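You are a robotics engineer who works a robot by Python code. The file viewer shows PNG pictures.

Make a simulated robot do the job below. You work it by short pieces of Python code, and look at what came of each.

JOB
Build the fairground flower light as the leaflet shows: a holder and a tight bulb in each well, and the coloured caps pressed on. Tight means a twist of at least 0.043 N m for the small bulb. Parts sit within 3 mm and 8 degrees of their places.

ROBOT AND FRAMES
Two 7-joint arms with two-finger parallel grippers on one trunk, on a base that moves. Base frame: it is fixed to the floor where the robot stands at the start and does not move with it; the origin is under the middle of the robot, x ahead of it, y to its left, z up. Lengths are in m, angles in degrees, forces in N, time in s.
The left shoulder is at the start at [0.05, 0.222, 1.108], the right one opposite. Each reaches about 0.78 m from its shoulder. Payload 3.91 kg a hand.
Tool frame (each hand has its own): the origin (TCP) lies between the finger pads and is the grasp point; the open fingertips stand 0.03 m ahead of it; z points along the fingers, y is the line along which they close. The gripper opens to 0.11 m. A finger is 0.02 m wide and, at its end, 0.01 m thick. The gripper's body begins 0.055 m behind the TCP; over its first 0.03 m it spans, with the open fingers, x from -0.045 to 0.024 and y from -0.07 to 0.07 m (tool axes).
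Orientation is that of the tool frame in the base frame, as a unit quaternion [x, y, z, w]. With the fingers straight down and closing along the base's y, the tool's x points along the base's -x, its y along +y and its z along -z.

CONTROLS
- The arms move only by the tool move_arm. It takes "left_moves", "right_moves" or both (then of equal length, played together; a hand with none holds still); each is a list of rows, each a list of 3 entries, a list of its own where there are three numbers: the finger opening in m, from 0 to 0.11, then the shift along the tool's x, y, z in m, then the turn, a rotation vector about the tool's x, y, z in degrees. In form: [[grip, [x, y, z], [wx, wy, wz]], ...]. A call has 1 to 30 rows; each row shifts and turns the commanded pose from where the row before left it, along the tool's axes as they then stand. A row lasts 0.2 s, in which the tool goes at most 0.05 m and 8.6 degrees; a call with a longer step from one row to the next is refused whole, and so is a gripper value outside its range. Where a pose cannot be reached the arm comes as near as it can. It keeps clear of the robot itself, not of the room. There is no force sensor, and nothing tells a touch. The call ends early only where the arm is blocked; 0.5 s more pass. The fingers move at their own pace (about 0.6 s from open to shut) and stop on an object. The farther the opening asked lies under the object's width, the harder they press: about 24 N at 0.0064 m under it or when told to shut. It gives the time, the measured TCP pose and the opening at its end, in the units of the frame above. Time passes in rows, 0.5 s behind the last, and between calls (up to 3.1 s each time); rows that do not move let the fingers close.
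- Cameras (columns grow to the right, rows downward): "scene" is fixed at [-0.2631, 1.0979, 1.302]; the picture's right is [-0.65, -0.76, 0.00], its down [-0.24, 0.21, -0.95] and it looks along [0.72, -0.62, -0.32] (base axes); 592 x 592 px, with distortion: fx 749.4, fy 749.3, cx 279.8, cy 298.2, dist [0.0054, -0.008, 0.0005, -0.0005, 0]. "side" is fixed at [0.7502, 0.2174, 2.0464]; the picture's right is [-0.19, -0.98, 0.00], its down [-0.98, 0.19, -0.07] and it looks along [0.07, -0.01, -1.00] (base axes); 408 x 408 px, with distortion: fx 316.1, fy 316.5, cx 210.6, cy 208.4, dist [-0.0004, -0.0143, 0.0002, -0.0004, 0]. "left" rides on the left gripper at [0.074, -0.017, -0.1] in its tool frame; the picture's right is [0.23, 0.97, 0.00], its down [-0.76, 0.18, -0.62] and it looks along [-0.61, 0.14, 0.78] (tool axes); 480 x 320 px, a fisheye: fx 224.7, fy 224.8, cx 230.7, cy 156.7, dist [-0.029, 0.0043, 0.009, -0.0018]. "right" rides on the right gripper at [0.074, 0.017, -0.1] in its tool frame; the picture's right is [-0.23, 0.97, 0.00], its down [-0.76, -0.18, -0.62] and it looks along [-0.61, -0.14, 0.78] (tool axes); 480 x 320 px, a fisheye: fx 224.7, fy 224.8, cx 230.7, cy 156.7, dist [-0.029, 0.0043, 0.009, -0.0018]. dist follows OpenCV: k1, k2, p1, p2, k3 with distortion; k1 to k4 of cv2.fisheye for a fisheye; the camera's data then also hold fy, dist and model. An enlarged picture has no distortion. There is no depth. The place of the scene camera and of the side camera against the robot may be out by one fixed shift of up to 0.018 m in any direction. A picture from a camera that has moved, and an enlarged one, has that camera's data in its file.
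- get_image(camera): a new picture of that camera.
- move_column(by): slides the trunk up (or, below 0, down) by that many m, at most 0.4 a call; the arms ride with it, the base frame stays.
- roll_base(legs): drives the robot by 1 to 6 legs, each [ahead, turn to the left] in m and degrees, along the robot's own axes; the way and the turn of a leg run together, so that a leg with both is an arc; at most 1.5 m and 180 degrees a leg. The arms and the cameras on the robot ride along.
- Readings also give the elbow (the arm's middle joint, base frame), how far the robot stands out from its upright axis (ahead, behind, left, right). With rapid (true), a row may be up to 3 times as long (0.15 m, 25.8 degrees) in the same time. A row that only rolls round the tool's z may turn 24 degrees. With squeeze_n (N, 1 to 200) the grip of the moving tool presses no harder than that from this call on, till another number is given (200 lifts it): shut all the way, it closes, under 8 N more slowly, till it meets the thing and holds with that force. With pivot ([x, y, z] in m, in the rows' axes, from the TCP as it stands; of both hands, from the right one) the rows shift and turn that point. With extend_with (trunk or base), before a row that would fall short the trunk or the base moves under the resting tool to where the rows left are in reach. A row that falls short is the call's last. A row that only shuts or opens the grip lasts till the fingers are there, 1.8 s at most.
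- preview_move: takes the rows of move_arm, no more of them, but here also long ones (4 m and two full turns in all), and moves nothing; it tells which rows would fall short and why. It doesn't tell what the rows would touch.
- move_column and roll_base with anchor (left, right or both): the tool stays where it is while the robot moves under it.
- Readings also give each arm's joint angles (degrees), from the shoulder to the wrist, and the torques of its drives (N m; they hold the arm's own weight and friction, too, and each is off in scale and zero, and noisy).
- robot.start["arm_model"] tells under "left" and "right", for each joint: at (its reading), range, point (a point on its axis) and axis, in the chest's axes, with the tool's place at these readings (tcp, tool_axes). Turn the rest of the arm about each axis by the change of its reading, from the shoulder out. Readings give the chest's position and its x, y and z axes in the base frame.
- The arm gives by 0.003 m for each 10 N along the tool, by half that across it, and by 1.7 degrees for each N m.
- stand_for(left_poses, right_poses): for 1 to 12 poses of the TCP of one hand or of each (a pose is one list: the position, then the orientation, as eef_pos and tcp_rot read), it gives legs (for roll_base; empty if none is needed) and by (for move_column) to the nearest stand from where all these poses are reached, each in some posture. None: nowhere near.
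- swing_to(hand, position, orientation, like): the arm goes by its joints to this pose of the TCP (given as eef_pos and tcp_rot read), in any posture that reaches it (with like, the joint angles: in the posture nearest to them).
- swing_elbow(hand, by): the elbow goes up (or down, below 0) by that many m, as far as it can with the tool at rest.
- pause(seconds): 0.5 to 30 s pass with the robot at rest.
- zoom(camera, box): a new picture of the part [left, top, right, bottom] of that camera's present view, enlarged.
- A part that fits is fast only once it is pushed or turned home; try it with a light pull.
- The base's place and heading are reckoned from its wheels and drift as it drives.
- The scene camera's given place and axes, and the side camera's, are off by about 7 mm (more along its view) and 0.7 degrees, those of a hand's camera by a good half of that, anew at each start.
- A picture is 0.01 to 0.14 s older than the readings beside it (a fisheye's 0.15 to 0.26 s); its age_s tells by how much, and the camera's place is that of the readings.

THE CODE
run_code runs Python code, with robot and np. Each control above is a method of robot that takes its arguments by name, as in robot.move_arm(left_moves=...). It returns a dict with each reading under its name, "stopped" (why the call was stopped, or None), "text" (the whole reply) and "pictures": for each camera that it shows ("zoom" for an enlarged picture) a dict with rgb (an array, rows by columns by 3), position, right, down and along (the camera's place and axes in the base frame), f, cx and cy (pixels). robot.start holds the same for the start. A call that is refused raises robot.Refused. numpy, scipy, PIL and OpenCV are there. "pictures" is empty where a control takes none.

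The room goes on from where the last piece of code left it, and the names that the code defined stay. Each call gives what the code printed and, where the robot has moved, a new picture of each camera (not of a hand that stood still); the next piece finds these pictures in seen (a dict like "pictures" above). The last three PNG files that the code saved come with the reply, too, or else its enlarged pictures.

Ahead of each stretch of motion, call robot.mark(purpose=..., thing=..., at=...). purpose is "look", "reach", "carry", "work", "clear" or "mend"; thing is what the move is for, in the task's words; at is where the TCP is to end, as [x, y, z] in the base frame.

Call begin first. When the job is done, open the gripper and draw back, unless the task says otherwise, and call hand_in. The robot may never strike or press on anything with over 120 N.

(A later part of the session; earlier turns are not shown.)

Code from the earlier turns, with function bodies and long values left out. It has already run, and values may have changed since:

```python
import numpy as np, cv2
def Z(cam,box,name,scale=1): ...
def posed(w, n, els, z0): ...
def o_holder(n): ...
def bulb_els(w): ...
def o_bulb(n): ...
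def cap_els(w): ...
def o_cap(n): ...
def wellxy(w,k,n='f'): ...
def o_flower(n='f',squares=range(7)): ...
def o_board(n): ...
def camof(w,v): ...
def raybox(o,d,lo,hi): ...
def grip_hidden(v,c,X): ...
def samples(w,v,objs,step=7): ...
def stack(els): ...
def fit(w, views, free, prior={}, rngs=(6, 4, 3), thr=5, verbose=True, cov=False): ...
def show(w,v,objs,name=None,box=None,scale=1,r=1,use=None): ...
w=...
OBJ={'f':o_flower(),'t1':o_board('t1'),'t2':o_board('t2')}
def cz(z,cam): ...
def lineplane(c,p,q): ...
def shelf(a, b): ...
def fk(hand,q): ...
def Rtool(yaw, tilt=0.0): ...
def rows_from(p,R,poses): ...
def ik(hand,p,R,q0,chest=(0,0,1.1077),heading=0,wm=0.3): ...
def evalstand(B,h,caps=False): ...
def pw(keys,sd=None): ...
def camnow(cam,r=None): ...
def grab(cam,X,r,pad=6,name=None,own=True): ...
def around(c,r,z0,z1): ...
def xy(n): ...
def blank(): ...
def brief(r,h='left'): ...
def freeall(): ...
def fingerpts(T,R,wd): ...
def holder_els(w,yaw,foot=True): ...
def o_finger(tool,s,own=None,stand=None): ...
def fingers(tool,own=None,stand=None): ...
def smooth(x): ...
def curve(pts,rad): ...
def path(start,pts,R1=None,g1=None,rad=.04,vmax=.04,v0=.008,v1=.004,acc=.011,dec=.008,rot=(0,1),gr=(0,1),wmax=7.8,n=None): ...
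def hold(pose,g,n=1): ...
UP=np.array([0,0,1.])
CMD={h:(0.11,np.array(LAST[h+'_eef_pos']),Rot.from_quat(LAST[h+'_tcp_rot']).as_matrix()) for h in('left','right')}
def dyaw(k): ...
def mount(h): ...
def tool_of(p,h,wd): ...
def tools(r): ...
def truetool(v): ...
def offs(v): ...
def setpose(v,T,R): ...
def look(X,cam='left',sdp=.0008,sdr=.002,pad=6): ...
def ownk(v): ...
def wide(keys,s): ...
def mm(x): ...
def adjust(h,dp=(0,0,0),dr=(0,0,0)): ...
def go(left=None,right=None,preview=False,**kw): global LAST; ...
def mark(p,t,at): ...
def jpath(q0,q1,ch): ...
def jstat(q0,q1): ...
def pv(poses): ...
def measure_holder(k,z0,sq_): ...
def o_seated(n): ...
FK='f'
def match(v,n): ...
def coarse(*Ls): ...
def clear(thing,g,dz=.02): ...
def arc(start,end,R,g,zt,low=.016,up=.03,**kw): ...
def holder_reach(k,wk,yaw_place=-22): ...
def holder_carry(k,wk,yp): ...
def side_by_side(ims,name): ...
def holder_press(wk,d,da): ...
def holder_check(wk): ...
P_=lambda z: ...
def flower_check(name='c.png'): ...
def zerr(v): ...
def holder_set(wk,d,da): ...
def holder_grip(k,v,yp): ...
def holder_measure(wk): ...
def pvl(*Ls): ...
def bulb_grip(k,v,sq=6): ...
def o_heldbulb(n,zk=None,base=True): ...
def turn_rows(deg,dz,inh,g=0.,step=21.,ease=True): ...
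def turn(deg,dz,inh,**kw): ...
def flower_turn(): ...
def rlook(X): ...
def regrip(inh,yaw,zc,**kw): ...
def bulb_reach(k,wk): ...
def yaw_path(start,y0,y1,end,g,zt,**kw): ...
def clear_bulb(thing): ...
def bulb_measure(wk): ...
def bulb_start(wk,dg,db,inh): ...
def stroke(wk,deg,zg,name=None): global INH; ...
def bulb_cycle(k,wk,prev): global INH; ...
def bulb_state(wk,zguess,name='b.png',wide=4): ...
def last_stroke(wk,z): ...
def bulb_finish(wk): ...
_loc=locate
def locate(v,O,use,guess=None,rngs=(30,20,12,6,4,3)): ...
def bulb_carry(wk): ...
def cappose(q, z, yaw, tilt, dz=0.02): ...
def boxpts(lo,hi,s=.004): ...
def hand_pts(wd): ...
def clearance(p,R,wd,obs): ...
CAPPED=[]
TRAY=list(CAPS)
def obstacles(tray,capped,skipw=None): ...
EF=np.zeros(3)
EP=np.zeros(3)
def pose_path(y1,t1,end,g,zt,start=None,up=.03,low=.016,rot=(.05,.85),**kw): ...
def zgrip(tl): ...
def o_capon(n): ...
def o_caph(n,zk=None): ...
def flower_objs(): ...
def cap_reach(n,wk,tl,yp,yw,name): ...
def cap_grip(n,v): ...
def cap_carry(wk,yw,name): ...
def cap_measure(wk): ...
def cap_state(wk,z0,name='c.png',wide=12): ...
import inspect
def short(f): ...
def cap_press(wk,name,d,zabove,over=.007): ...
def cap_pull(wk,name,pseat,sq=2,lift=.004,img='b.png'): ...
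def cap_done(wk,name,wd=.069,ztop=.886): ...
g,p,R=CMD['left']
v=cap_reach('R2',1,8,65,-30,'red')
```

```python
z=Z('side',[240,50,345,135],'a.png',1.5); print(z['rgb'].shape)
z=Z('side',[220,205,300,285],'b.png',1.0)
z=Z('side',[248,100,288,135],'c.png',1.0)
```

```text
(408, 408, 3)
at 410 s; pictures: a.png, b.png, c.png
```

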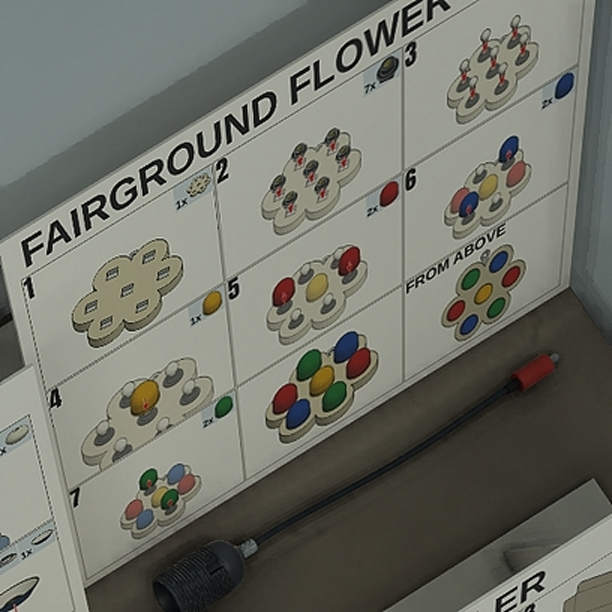

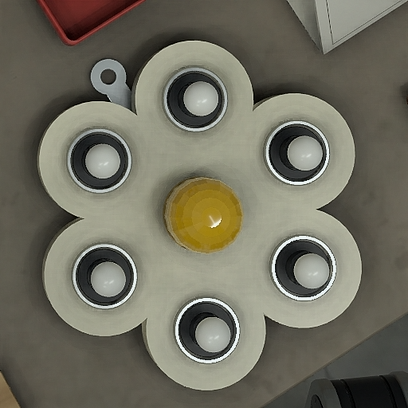

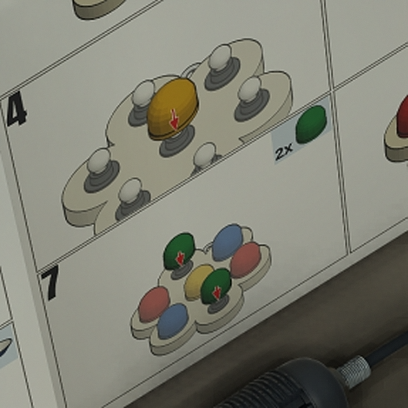

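```python
cap_grip('R2',v); cap_carry(1,-30,'red'); d,tilt,zabove=cap_measure(1)
print(d,tilt,zabove)
```

```text
cap shift [-0.1  -0.05]
left t=412.1 n=6 [0.722, 0.6462, 0.8092] err [-0.4  0.4  1.7] [ 0.  -0.1  0.1] w 0.0568 q [ 73  72 -93  41  96 -68  40] tq [8.44, 3.75, 3.55, -0.88, -0.13, 0.11, -0.02]
left t=417.0 n=23 [0.6308, 0.1206, 0.8398] err [0.5 0.2 1.2] [ 0.3 -0.1  0.5] w 0.0568 q [  82   51 -100  128   69  -77   56] tq [9.25, 0.06, 4.99, 1.06, -0.26, 0.14, -0.08]
located left211: n 188 med 0.24 px, tool-cmd [0.36 0.65 0.51] [ 0.28 -0.03  0.3 ]
cap-ring [-0.79  1.95] sd [0.1  0.09] above [12.19 12.32 12.02] tilt [0.1 0.6] in hand [-1.35  0.73  0.18] [(57, 0.51), (39, 0.41), (57, 0.55)]
[-0.0008  0.002 ] [0.0617 0.6226] 0.012019292780400098
at 417 s; pictures: scene, left, side, b.png
```

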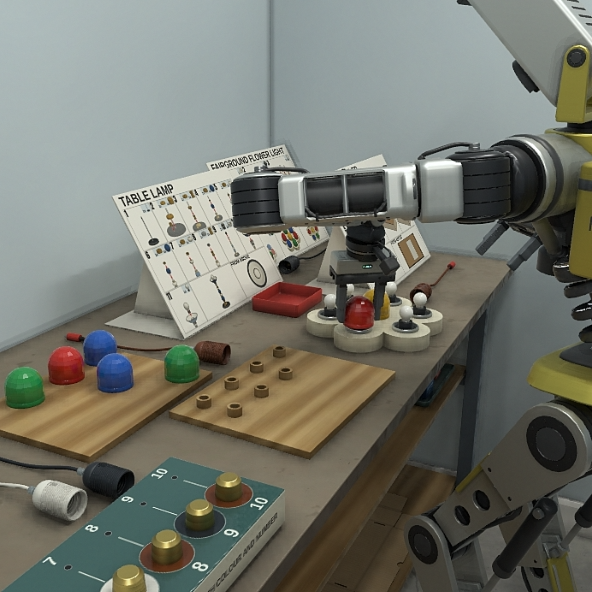

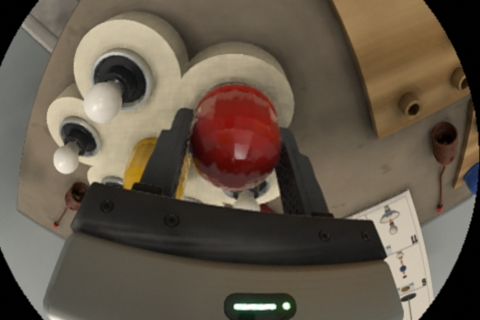

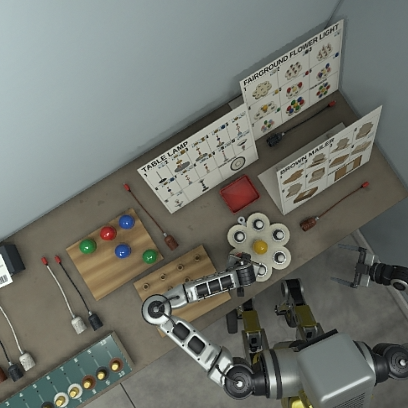

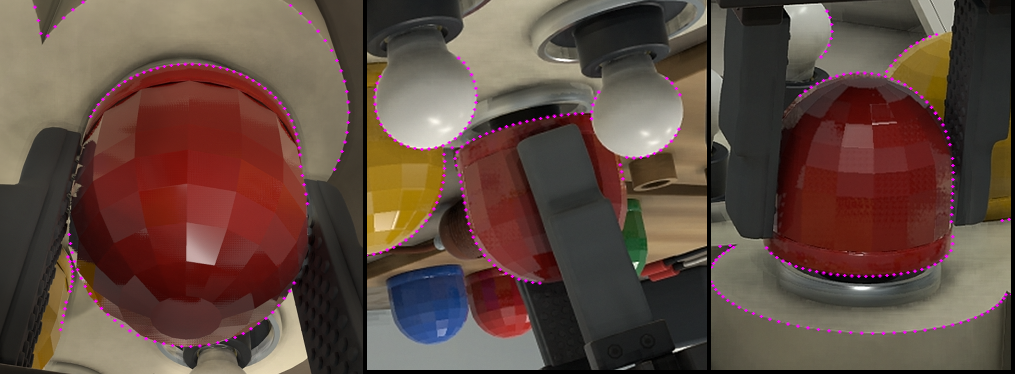

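```python
pseat=cap_press(1,'red',d,.0122)
z=cap_state(1,0.001,name='a.png')
assert abs(z)<.0006
z=cap_pull(1,'red',pseat)
```

```text
left t=418.7 n=8 [0.6306, 0.1188, 0.8267] err [-0.5  0.4  7.3] [ 0.2 -0.1  0.5] w 0.0568 q [  80   50 -100  127   67  -76   56] tq [5.91, -0.66, 2.14, 0.03, -0.29, 0.89, -0.07]
  cap z -0.06 (0.13) right 0.06 off [0.07 0.06] tilt [0.1 0.2] 57 33 | flower [ 0.04 -0.02] 0.00 deg 196 0.11
left t=419.4 n=2 [0.6306, 0.1188, 0.8267] err [-0.5  0.4  0.3] [ 0.2 -0.1  0.5] w 0.0568 q [  80   50 -100  127   68  -76   56] tq [9.82, 0.52, 5.66, 1.55, -0.26, 0.44, -0.06]
left t=420.4 n=4 [0.6335, 0.1189, 0.8288] err [ 2.4  0.5 -1.6] [0.2 0.3 0. ] w 0.0579 q [  81   50 -100  127   68  -76   56] tq [11.51, -0.52, 6.71, 1.51, -0.43, 0.3, -0.01]
  cap z -0.02 (0.13) right 0.06 off [ 0.08 -0.02] tilt [0.1 0.1] 61 29 | flower [ 0.04 -0.03] 0.01 deg 194 0.1
at 420 s; pictures: scene, left, side, a.png, b.png
```

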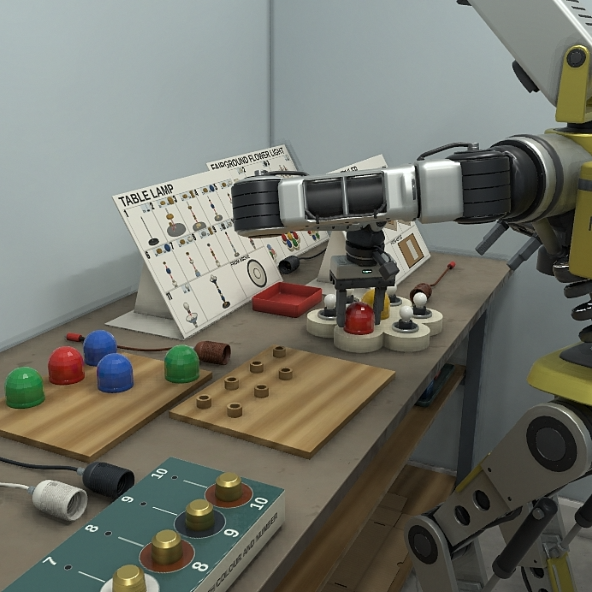

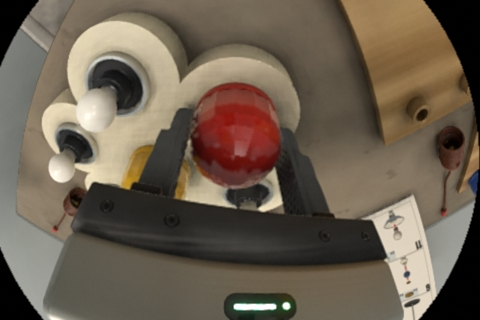

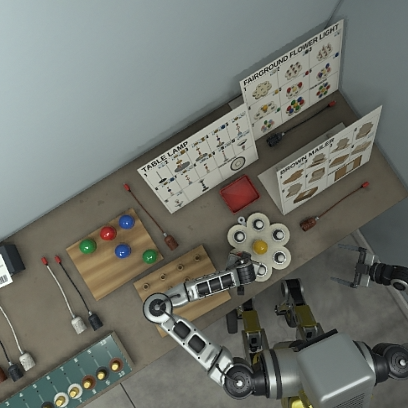

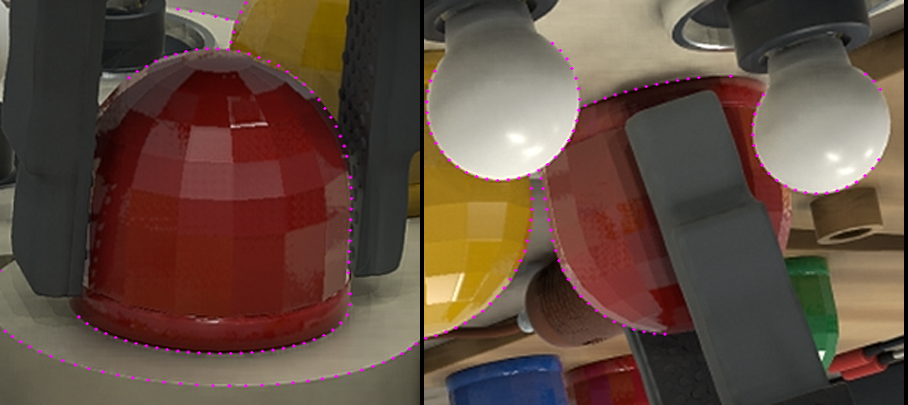

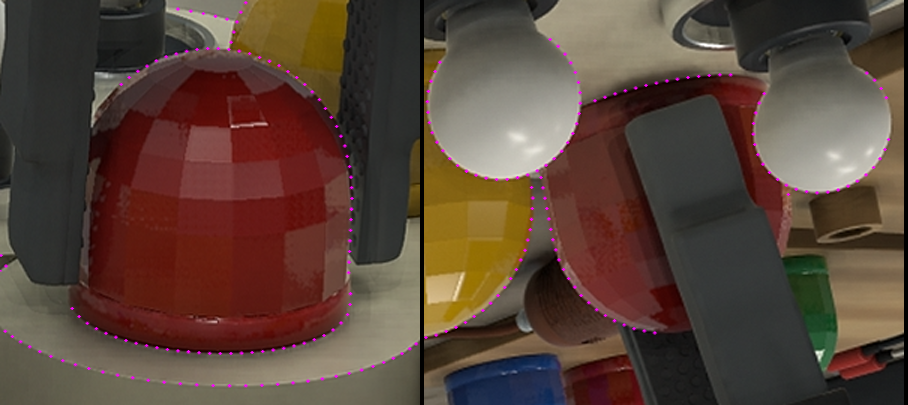

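```python
cap_done(1,'red')
v=cap_reach('R1',4,21,62,-35,'red')
```

```text
left t=422.1 n=5 [0.6324, 0.1197, 0.8854] err [ 1.3  1.3 -0.6] [-0.2 -0.3  0.1] w 0.0691 q [ 87  51 -94 130  77 -82  55] tq [9.67, -0.33, 4.93, 0.47, -0.04, 0.05, -0.07]
left t=426.4 n=20 [0.8253, 0.6066, 0.8515] err [0.5 1.6 0.9] [ 0.  -0.3  0.2] w 0.0691 q [ 79  60 -90  38  78 -66  51] tq [11.61, 2.34, 3.54, -0.13, -0.33, 0.17, -0.02]
located left218: n 171 med 0.51 px, tool-cmd [1.13 0.58 1.94] [ 0.14 -0.06 -0.  ]
CR1 (67, 0.6115008890628815)
at 426 s; pictures: scene, left, side, a.png
```

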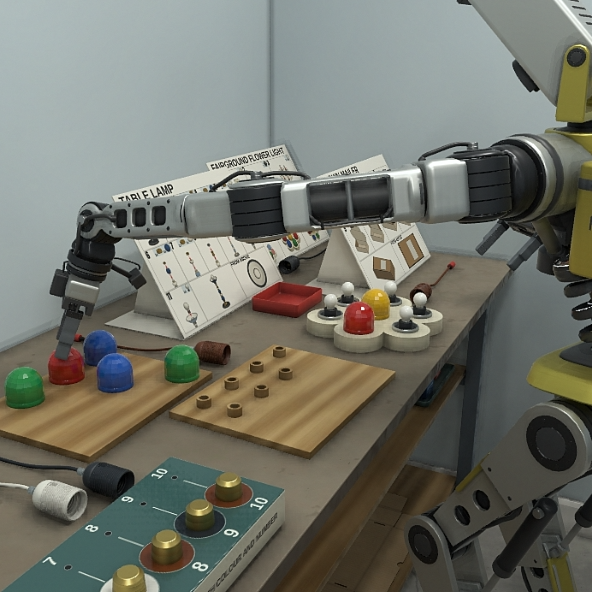

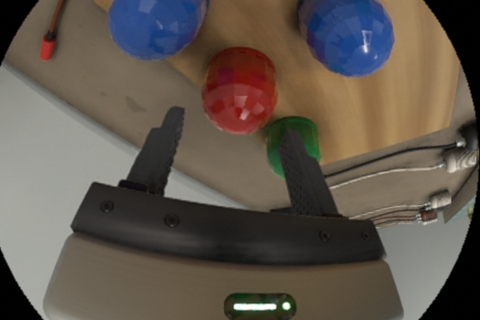

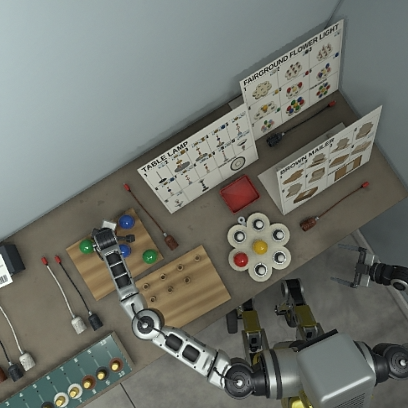

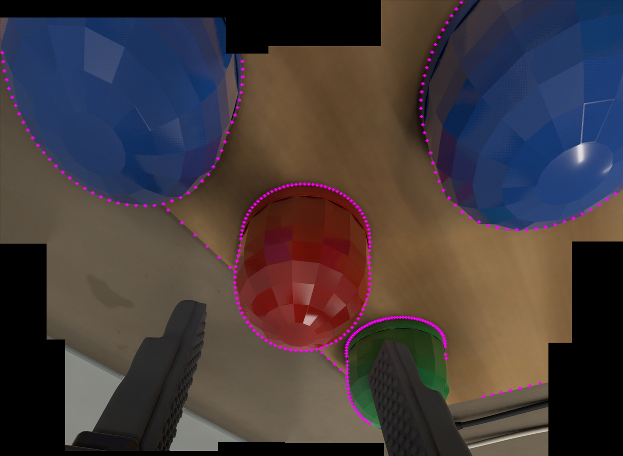

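```python
cap_grip('R1',v); cap_carry(4,-35,'red'); d,tilt,zabove=cap_measure(4)
print(d,tilt,zabove)
```

```text
cap shift [-0.03  0.09]
left t=428.6 n=6 [0.8241, 0.6036, 0.8093] err [ 0.8 -0.2  1.4] [-0.   0.   0.1] w 0.0569 q [ 73  57 -89  34  79 -61  50] tq [11.9, 3.26, 3.04, -0.58, -0.29, 0.24, 0.0]
left t=433.8 n=25 [0.693, -0.042, 0.8384] err [ 1.8 -0.3 -0.1] [ 0.1 -0.3  0.3] w 0.0569 q [ 82  22 -98 108  60 -71  62] tq [12.0, 0.11, 6.12, 0.83, -0.36, 0.25, -0.04]
located left219: n 144 med 0.42 px, tool-cmd [ 0.71 -1.    2.03] [ 0.1  -0.22  0.15]
cap-ring [ 1.73 -2.16] sd [0.16 0.17] above [12.59 13.28 11.14] tilt [-0.4  0. ] in hand [ 1.3  -0.56 -0.95] [(40, 0.63), (62, 0.46), (35, 0.33)]
[ 0.0017 -0.0022] [-0.3762  0.0243] 0.011142021252716362
at 434 s; pictures: scene, left, side, b.png
```

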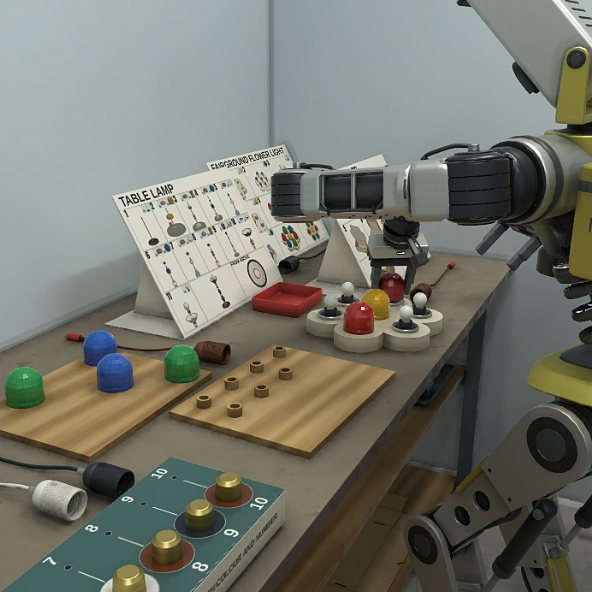

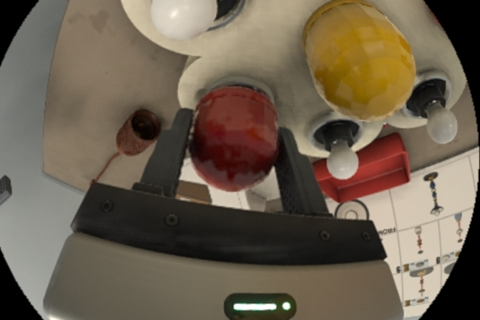

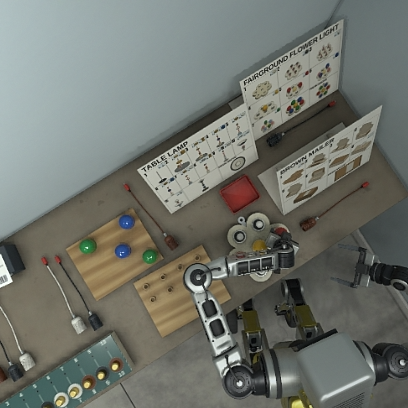

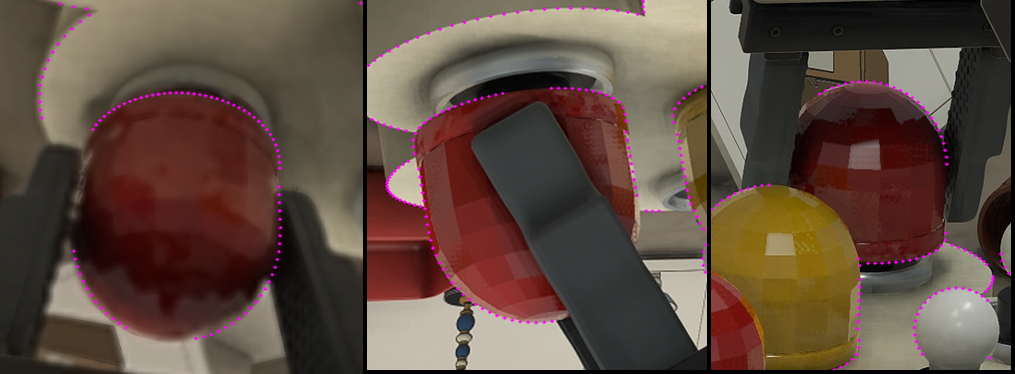

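```python
LAST=robot.pause(seconds=.5)
d,tilt,zabove=cap_measure(4)
```

```text
located left222: n 150 med 0.36 px, tool-cmd [ 1.13 -0.31 -0.46] [ 0.1  -0.28  0.15]
cap-ring [ 2.04 -1.57] sd [0.14 0.16] above [10.68 10.82 11.05] tilt [-0.2 -0.2] in hand [ 1.17 -0.65 -0.38] [(42, 0.63), (54, 0.34), (45, 0.35)]
at 434 s; pictures: scene, side, b.png
```

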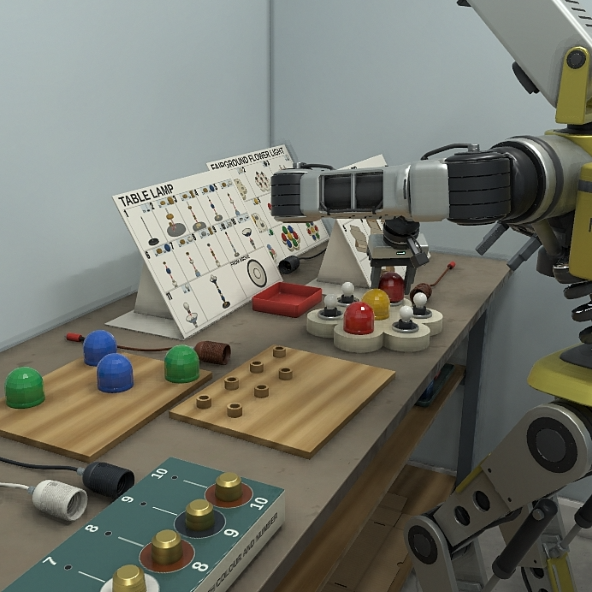

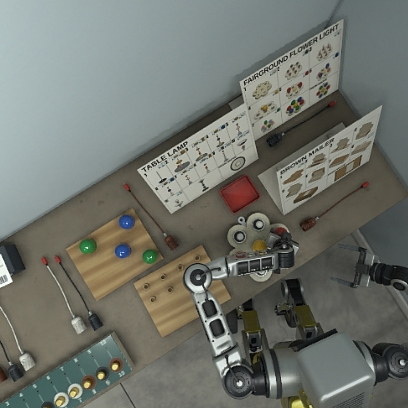

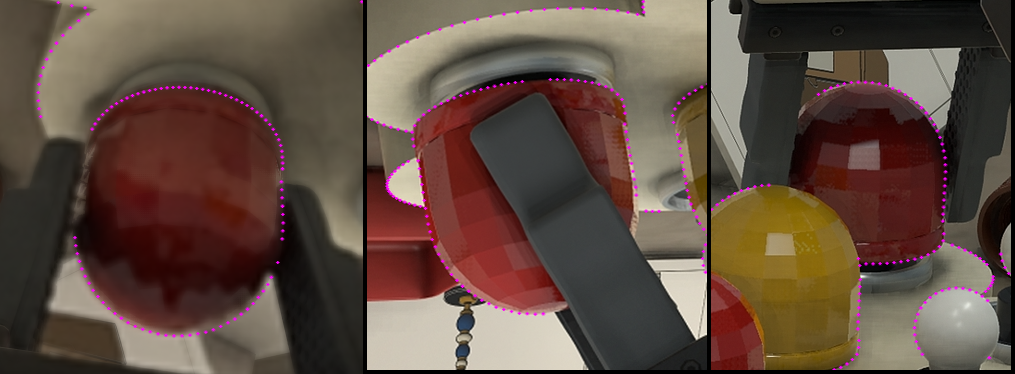

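```python
def cap_press(wk,name,d,zabove,F=23.):
    g,p,R=CMD['left']; c=np.r_[-np.asarray(d),0]
    zt_=R[:,2]; C=.00015*np.eye(3)+.00015*np.outer(zt_,zt_); u=C@(-UP*F); over=-u[2]; side=np.r_[u[:2],0]
    D=zabove+over
    zs=[.0012,.0036]
    while zs[-1]<D-.0032: zs.append(zs[-1]+.0030)
    zs.append(D)
    L=[(0.,p+c-UP*z+side*np.clip((z-zabove)/over,0,1),R) for z in zs]; L+=L[-1:]
    mark('work','press the %s cap onto its ring'%name,p+c-UP*zabove)
    r=go(L); return p+c-UP*zabove
pseat=cap_press(4,'red',d,.0109)
z=cap_state(4,0.001,name='a.png')
assert abs(z)<.0006
z=cap_pull(4,'red',pseat)
```

```text
left t=435.9 n=8 [0.6912, -0.0394, 0.8274] err [1.1 1.4 6.3] [-0.2 -0.3  0.2] w 0.0569 q [  80   22 -100  107   58  -69   63] tq [8.25, -0.6, 2.86, 0.35, -0.15, 0.54, -0.04]
  cap z -0.13 (0.13) right -0.27 off [ 0.42 -0.13] tilt [-0.6  0.1] 34 60 | flower [ 0.16 -0.12] 0.02 deg 188 0.14
left t=436.6 n=2 [0.6912, -0.0394, 0.8274] err [ 2.   0.7 -0.2] [-0.2 -0.3  0.2] w 0.0569 q [  80   22 -100  108   58  -69   63] tq [11.48, 0.08, 5.6, 1.56, 0.08, -0.02, 0.04]
left t=437.6 n=4 [0.6917, -0.0391, 0.8303] err [ 2.5  1.  -1.3] [0.3 0.3 0.2] w 0.0575 q [  81   22 -100  107   59  -70   62] tq [14.04, -0.05, 7.43, 1.52, -0.58, 0.23, 0.08]
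  cap z -0.08 (0.13) right -0.13 off [ 0.53 -0.18] tilt [-0.5 -0.2] 35 58 | flower [ 0.15 -0.12] 0.02 deg 191 0.15
at 438 s; pictures: scene, left, side, a.png, b.png
```

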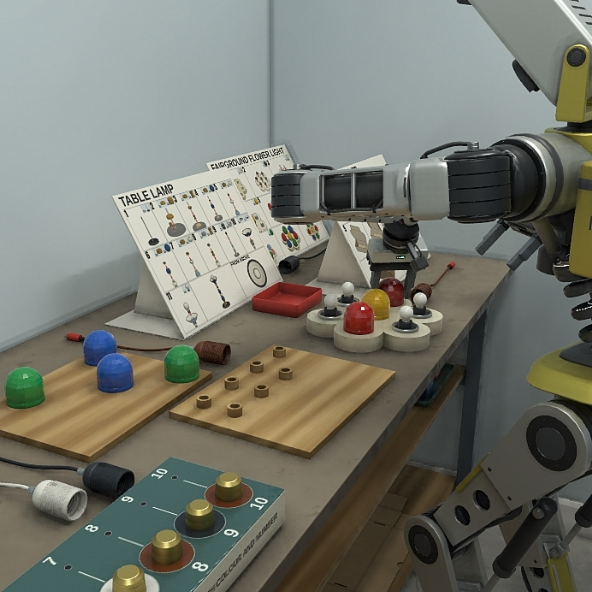

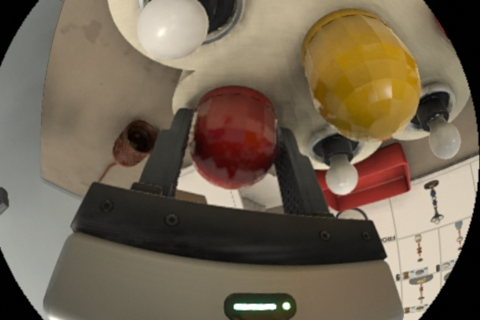

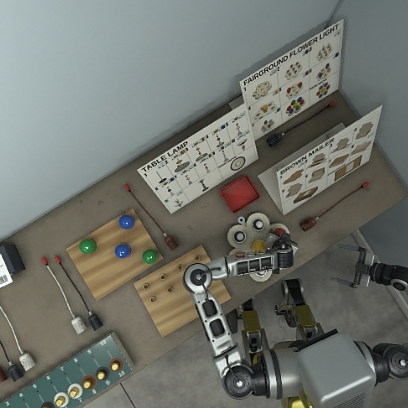

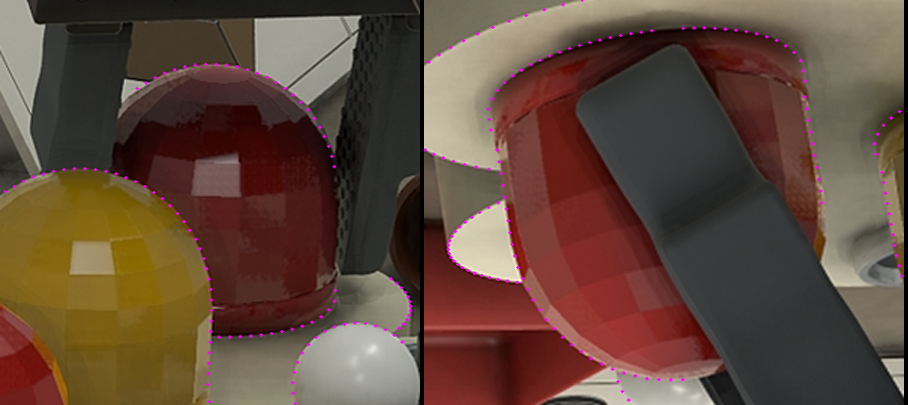

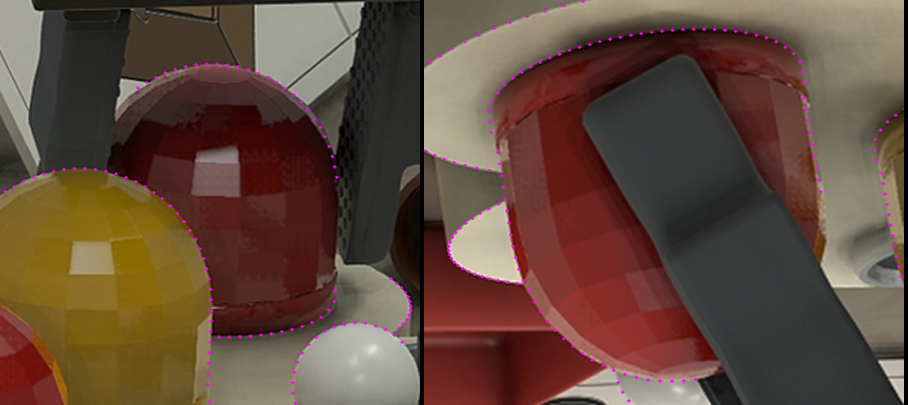

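```python
cap_done(4,'red')
v=cap_reach('B2',2,0,30,10,'blue')
```

```text
left t=439.3 n=5 [0.6903, -0.0379, 0.8866] err [1.1 2.2 0.6] [-0.1 -0.2  0.3] w 0.0687 q [ 86  23 -94 111  66 -75  61] tq [12.49, -0.32, 6.45, 0.5, -0.27, 0.12, 0.0]
left t=443.4 n=20 [0.7485, 0.5658, 0.8505] err [0.8 1.2 0.2] [ 0.2 -0.2  0.4] w 0.0687 q [ 81  72 -93  53  94 -79  17] tq [9.45, 2.02, 4.86, -0.27, -0.01, 0.07, -0.02]
located left229: n 67 med 0.68 px, tool-cmd [0.93 0.39 1.28] [-0.6   0.31  0.52]
CB2 (49, 0.6587811559438705)
at 443 s; pictures: scene, left, side, a.png
```

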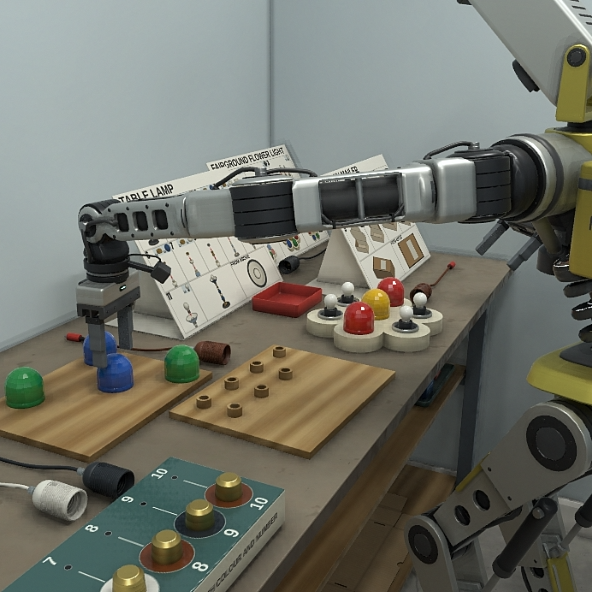

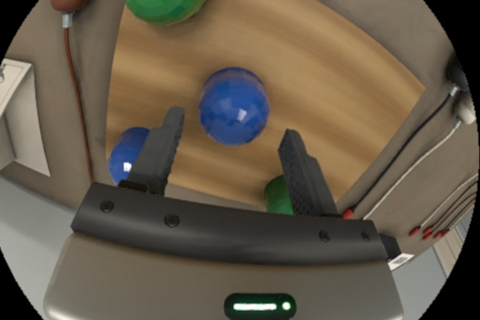

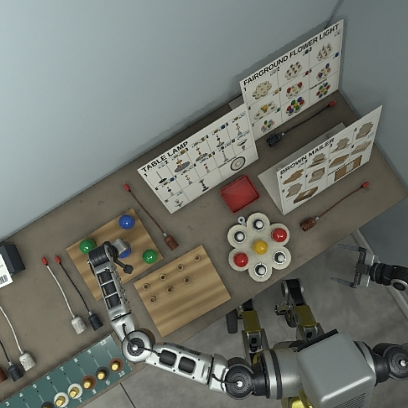

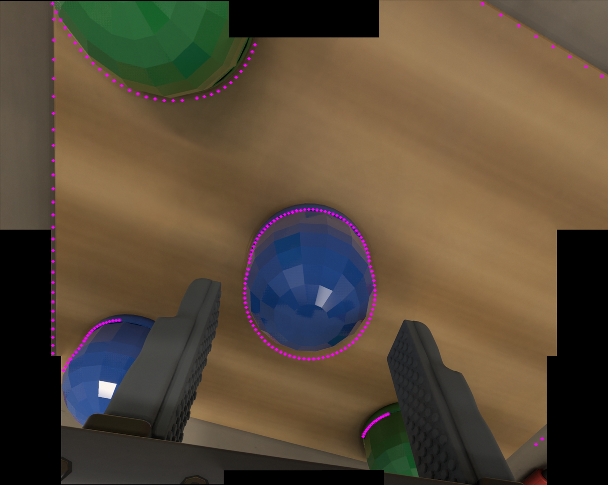

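```python
LAST=robot.pause(seconds=.5)
N='CB2'
v=look(around(xy(N),.075,w['zt'],w['zt']+.05),sdp=.004,sdr=.003)
locate(v,OBJ,None,[0,0,.001]); print([(k,match(v,k)) for k in OBJ if k[0]=='C' or k=='t2' or k=='t1'])
show(w,v,OBJ,'a.png',scale=.45)
print(short(_loc))
```

```text
located left230: n 95 med 0.58 px, tool-cmd [1.12 0.62 1.3 ] [0.15 0.05 0.09]
[('t1', (0, 9.0)), ('t2', (21, 0.4990552646922879)), ('CG1', (7, 1.6010654121637344)), ('CB1', (6, 0.6942404732108116)), ('CB2', (56, 0.5067134293494746)), ('CG2', (5, 0.6850014328956604))]

 guess pop_jump_if_none:to L3 
 range + NULL 3 CALL1 get_iter for_iter:to L2 ->j, guess j [] w v 'own' [] str + NULL j CALL1 (+) ->[] jump_backward:to L1 end_for pop_top 
 fit + NULL w v, O use build_tuple:3 build_list:1 ownk + NULL v CALL1 PRI rngs False ('rngs', 'verbose') call_kw:6 pop_top sum + NULL <code object <genexpr> at 0x7f626e9b4f10, file "code40", line 12> make_function v 'last' [] get_iter CALL0 CALL1 ->n np .median + NULL|self np .abs + NULL|self np .concatenate + NULL|self v 'last' [] get_iter x swap:2 build_list:0 swap:2 get_iter for_iter:to L5 ->x, x 2 [] list_append:2 jump_backward:to L4 end_for pop_top swap:2 ->x CALL1 CALL1 CALL1 ->med 
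 print + NULL 'located %s: n %d med %.2f px, tool-cmd' v 'name' [] n, med build_tuple:3 (%) mm + NULL offs + NULL v CALL1 0 [] CALL1 offs + NULL v CALL1 1 [] .round + NULL|self 2 CALL1 CALL3 pop_top offs + NULL v CALL1 0 [] return_value 
 swap:2 pop_top 
 swap:2 ->x reraise:0
at 444 s; pictures: scene, side, a.png
```

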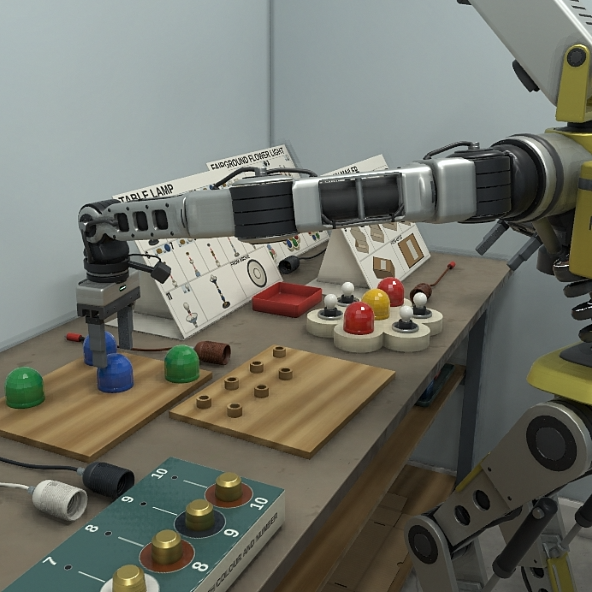

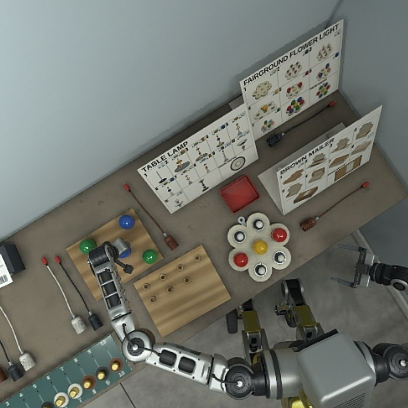

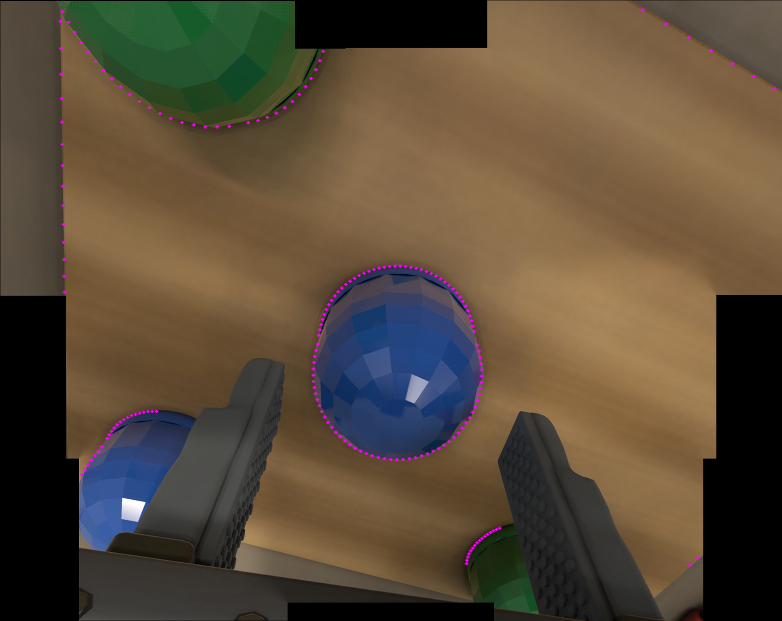

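```python
cap_grip('B2',v); cap_carry(2,10,'blue'); LAST=robot.pause(seconds=.5); d,tilt,zabove=cap_measure(2)
```

```text
cap shift [-0.11  0.  ]
left t=446.2 n=6 [0.7471, 0.565, 0.809] err [-0.5  0.4  1.2] [ 0.2 -0.3  0.4] w 0.0569 q [ 75  69 -92  50  96 -74  15] tq [9.63, 3.26, 4.09, -0.37, -0.02, -0.01, -0.01]
left t=450.5 n=21 [0.5781, 0.0502, 0.8379] err [ 1.3  0.4 -0.2] [ 0.  -0.3 -0. ] w 0.0569 q [  83   32 -100  127   76  -83  111] tq [10.42, -0.01, 5.51, 1.26, -0.11, 0.09, -0.06]
located left231: n 168 med 0.38 px, tool-cmd [ 0.38 -0.22 -0.1 ] [ 0.05 -0.32 -0.08]
cap-ring [0.19 0.09] sd [0.08 0.09] above [10.35 10.53 10.63] tilt [-0.7 -1. ] in hand [ 0.83 -0.01 -1.05] [(55, 0.32), (19, 0.53), (38, 0.98)]
at 451 s; pictures: scene, left, side, b.png
```

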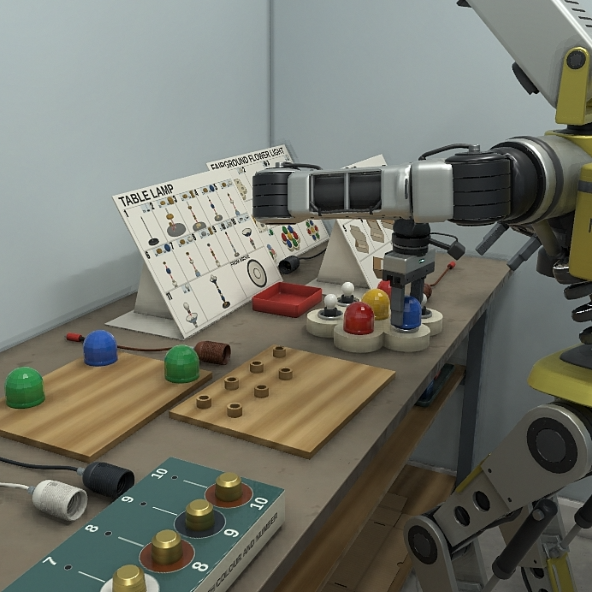

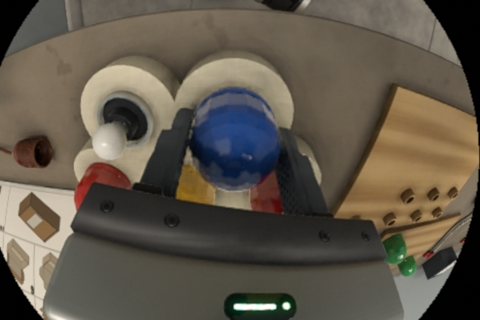

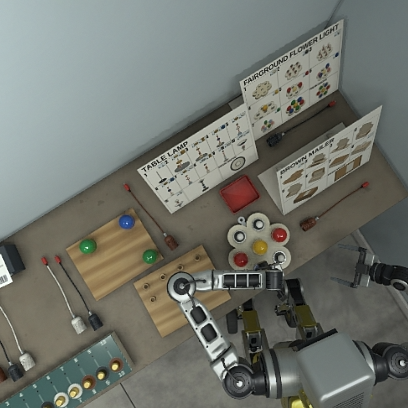

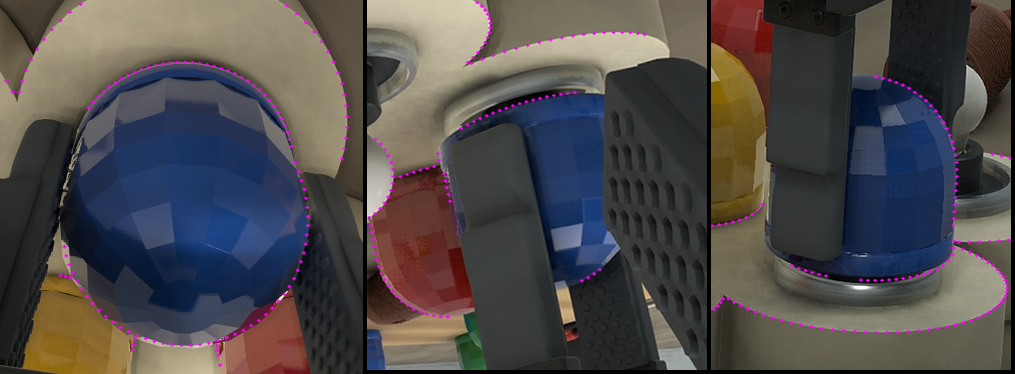

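```python
pseat=cap_press(2,'blue',d,.0106)
z=cap_state(2,0.001,name='a.png')
assert abs(z)<.0006
z=cap_pull(2,'blue',pseat)
```

```text
left t=452.7 n=8 [0.5777, 0.0493, 0.8275] err [ 1.1 -0.4  6.9] [ 0.  -0.3 -0. ] w 0.0569 q [  81   32 -101  126   74  -82  111] tq [6.63, 0.45, 1.33, -0.43, -0.65, 0.29, -0.09]
  cap z 0.01 (0.24) right 0.17 off [-0.01  0.12] tilt [0.2 0. ] 46 14 | flower [-0.02  0.02] -0.02 deg 174 0.12
left t=453.3 n=2 [0.5777, 0.0493, 0.8275] err [ 1.1 -0.4 -0. ] [ 0.  -0.3 -0. ] w 0.0569 q [  81   32 -101  126   75  -82  111] tq [10.45, 1.4, 4.75, 1.08, -0.35, -0.32, -0.02]
left t=454.3 n=4 [0.5777, 0.0505, 0.8285] err [ 1.1  0.8 -3. ] [ 0.  -0.2 -0. ] w 0.058 q [  82   32 -101  126   75  -82  111] tq [11.91, -0.02, 5.99, 1.91, 0.17, -0.39, -0.01]
  cap z 0.02 (0.20) right 0.08 off [0.01 0.02] tilt [0.  0.1] 52 26 | flower [-0.02  0.01] -0.02 deg 179 0.13
at 454 s; pictures: scene, left, side, a.png, b.png
```

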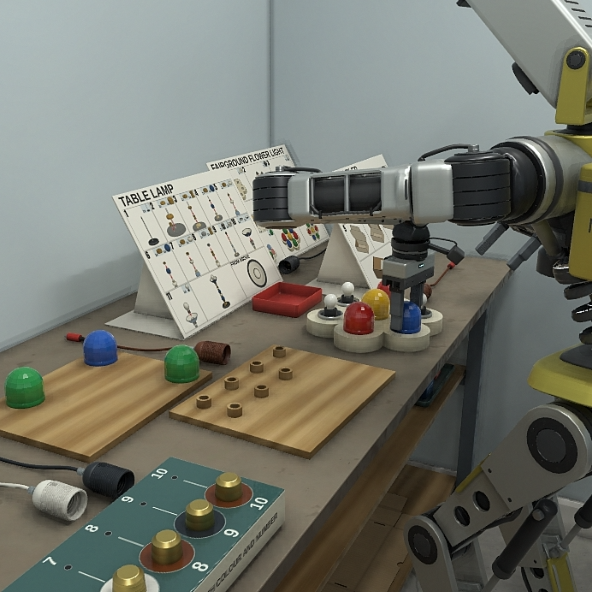

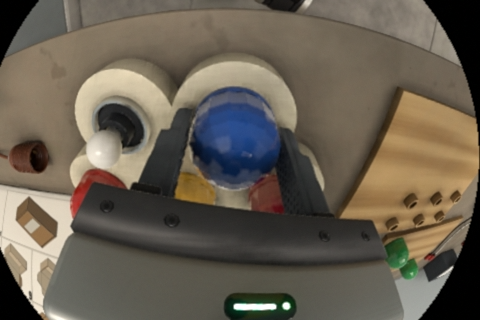

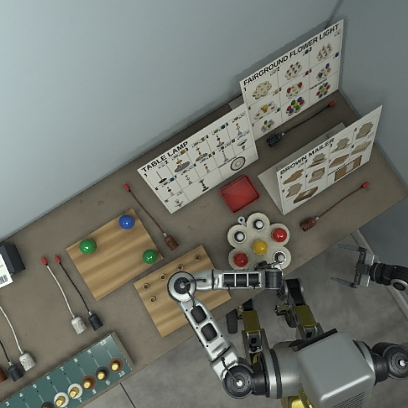

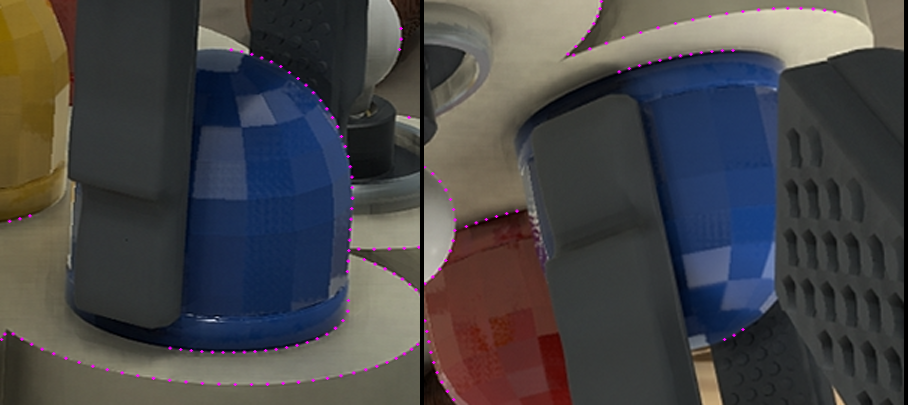

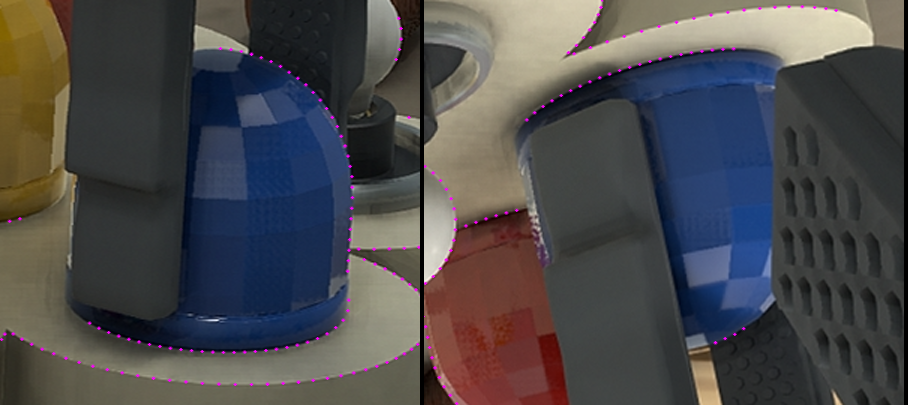

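```python
cap_done(2,'blue')
def cap_look(n):
    global LAST
    N='C'+n
    LAST=robot.pause(seconds=.5)
    v=look(around(xy(N),.075,w['zt'],w['zt']+.05),sdp=.004,sdr=.003)
    locate(v,OBJ,None,[0,0,.001]); print(N,match(v,N)); show(w,v,OBJ,'a.png',scale=.35); return v
v=cap_reach('B1',5,14,30,10,'blue')
```

```text
left t=456.0 n=5 [0.5773, 0.0501, 0.8846] err [ 0.7  0.4 -1.4] [ 0.  -0.2 -0. ] w 0.0688 q [ 87  33 -95 128  84 -86 111] tq [10.62, 0.67, 5.14, 0.47, 0.08, -0.06, -0.08]
left t=460.0 n=19 [0.8541, 0.5285, 0.8513] err [ 1.  -0.3  0.5] [ 0.1 -0.  -0.1] w 0.0688 q [ 80  57 -90  42  87 -68  21] tq [12.11, 1.99, 3.94, -0.2, -0.09, 0.25, -0.01]
located left238: n 37 med 0.73 px, tool-cmd [-1.13 -2.59  2.95] [ 0.25 -0.04 -0.84]
CB1 (21, 1.0825589150190353)
Traceback (most recent call last):
  File "code109", line 8, in <module>
    v=cap_reach('B1',5,14,30,10,'blue')
AssertionError: cap not where expected
at 460 s; pictures: scene, left, side, a.png
```

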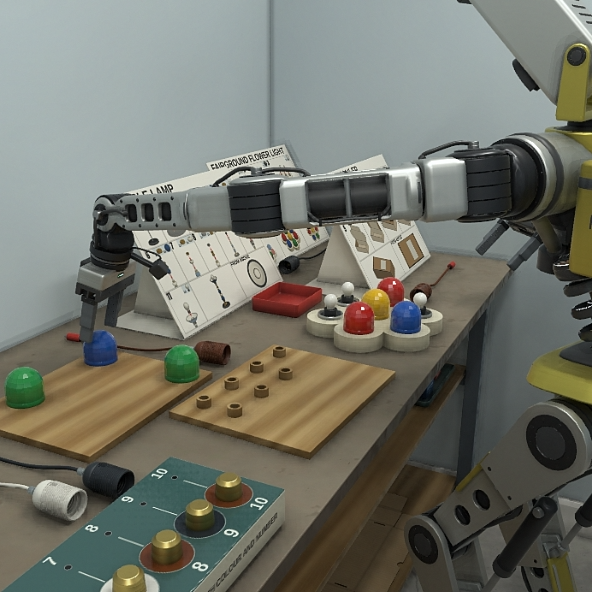

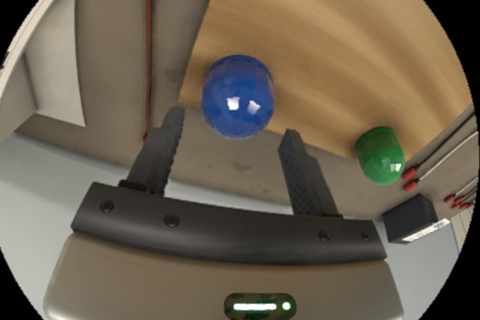

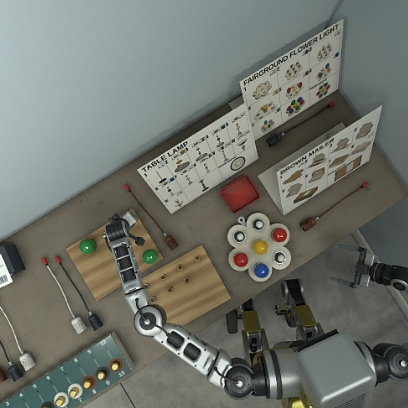

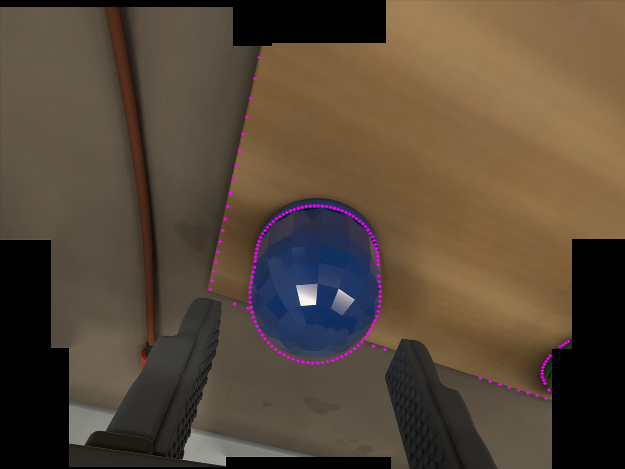

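```python
v=cap_look('B1')
```

```text
located left239: n 103 med 0.35 px, tool-cmd [ 1.8  -0.53 -0.38] [ 0.08  0.01 -0.15]
CB1 (69, 0.40837831795215607)
at 461 s; pictures: scene, side, a.png
```

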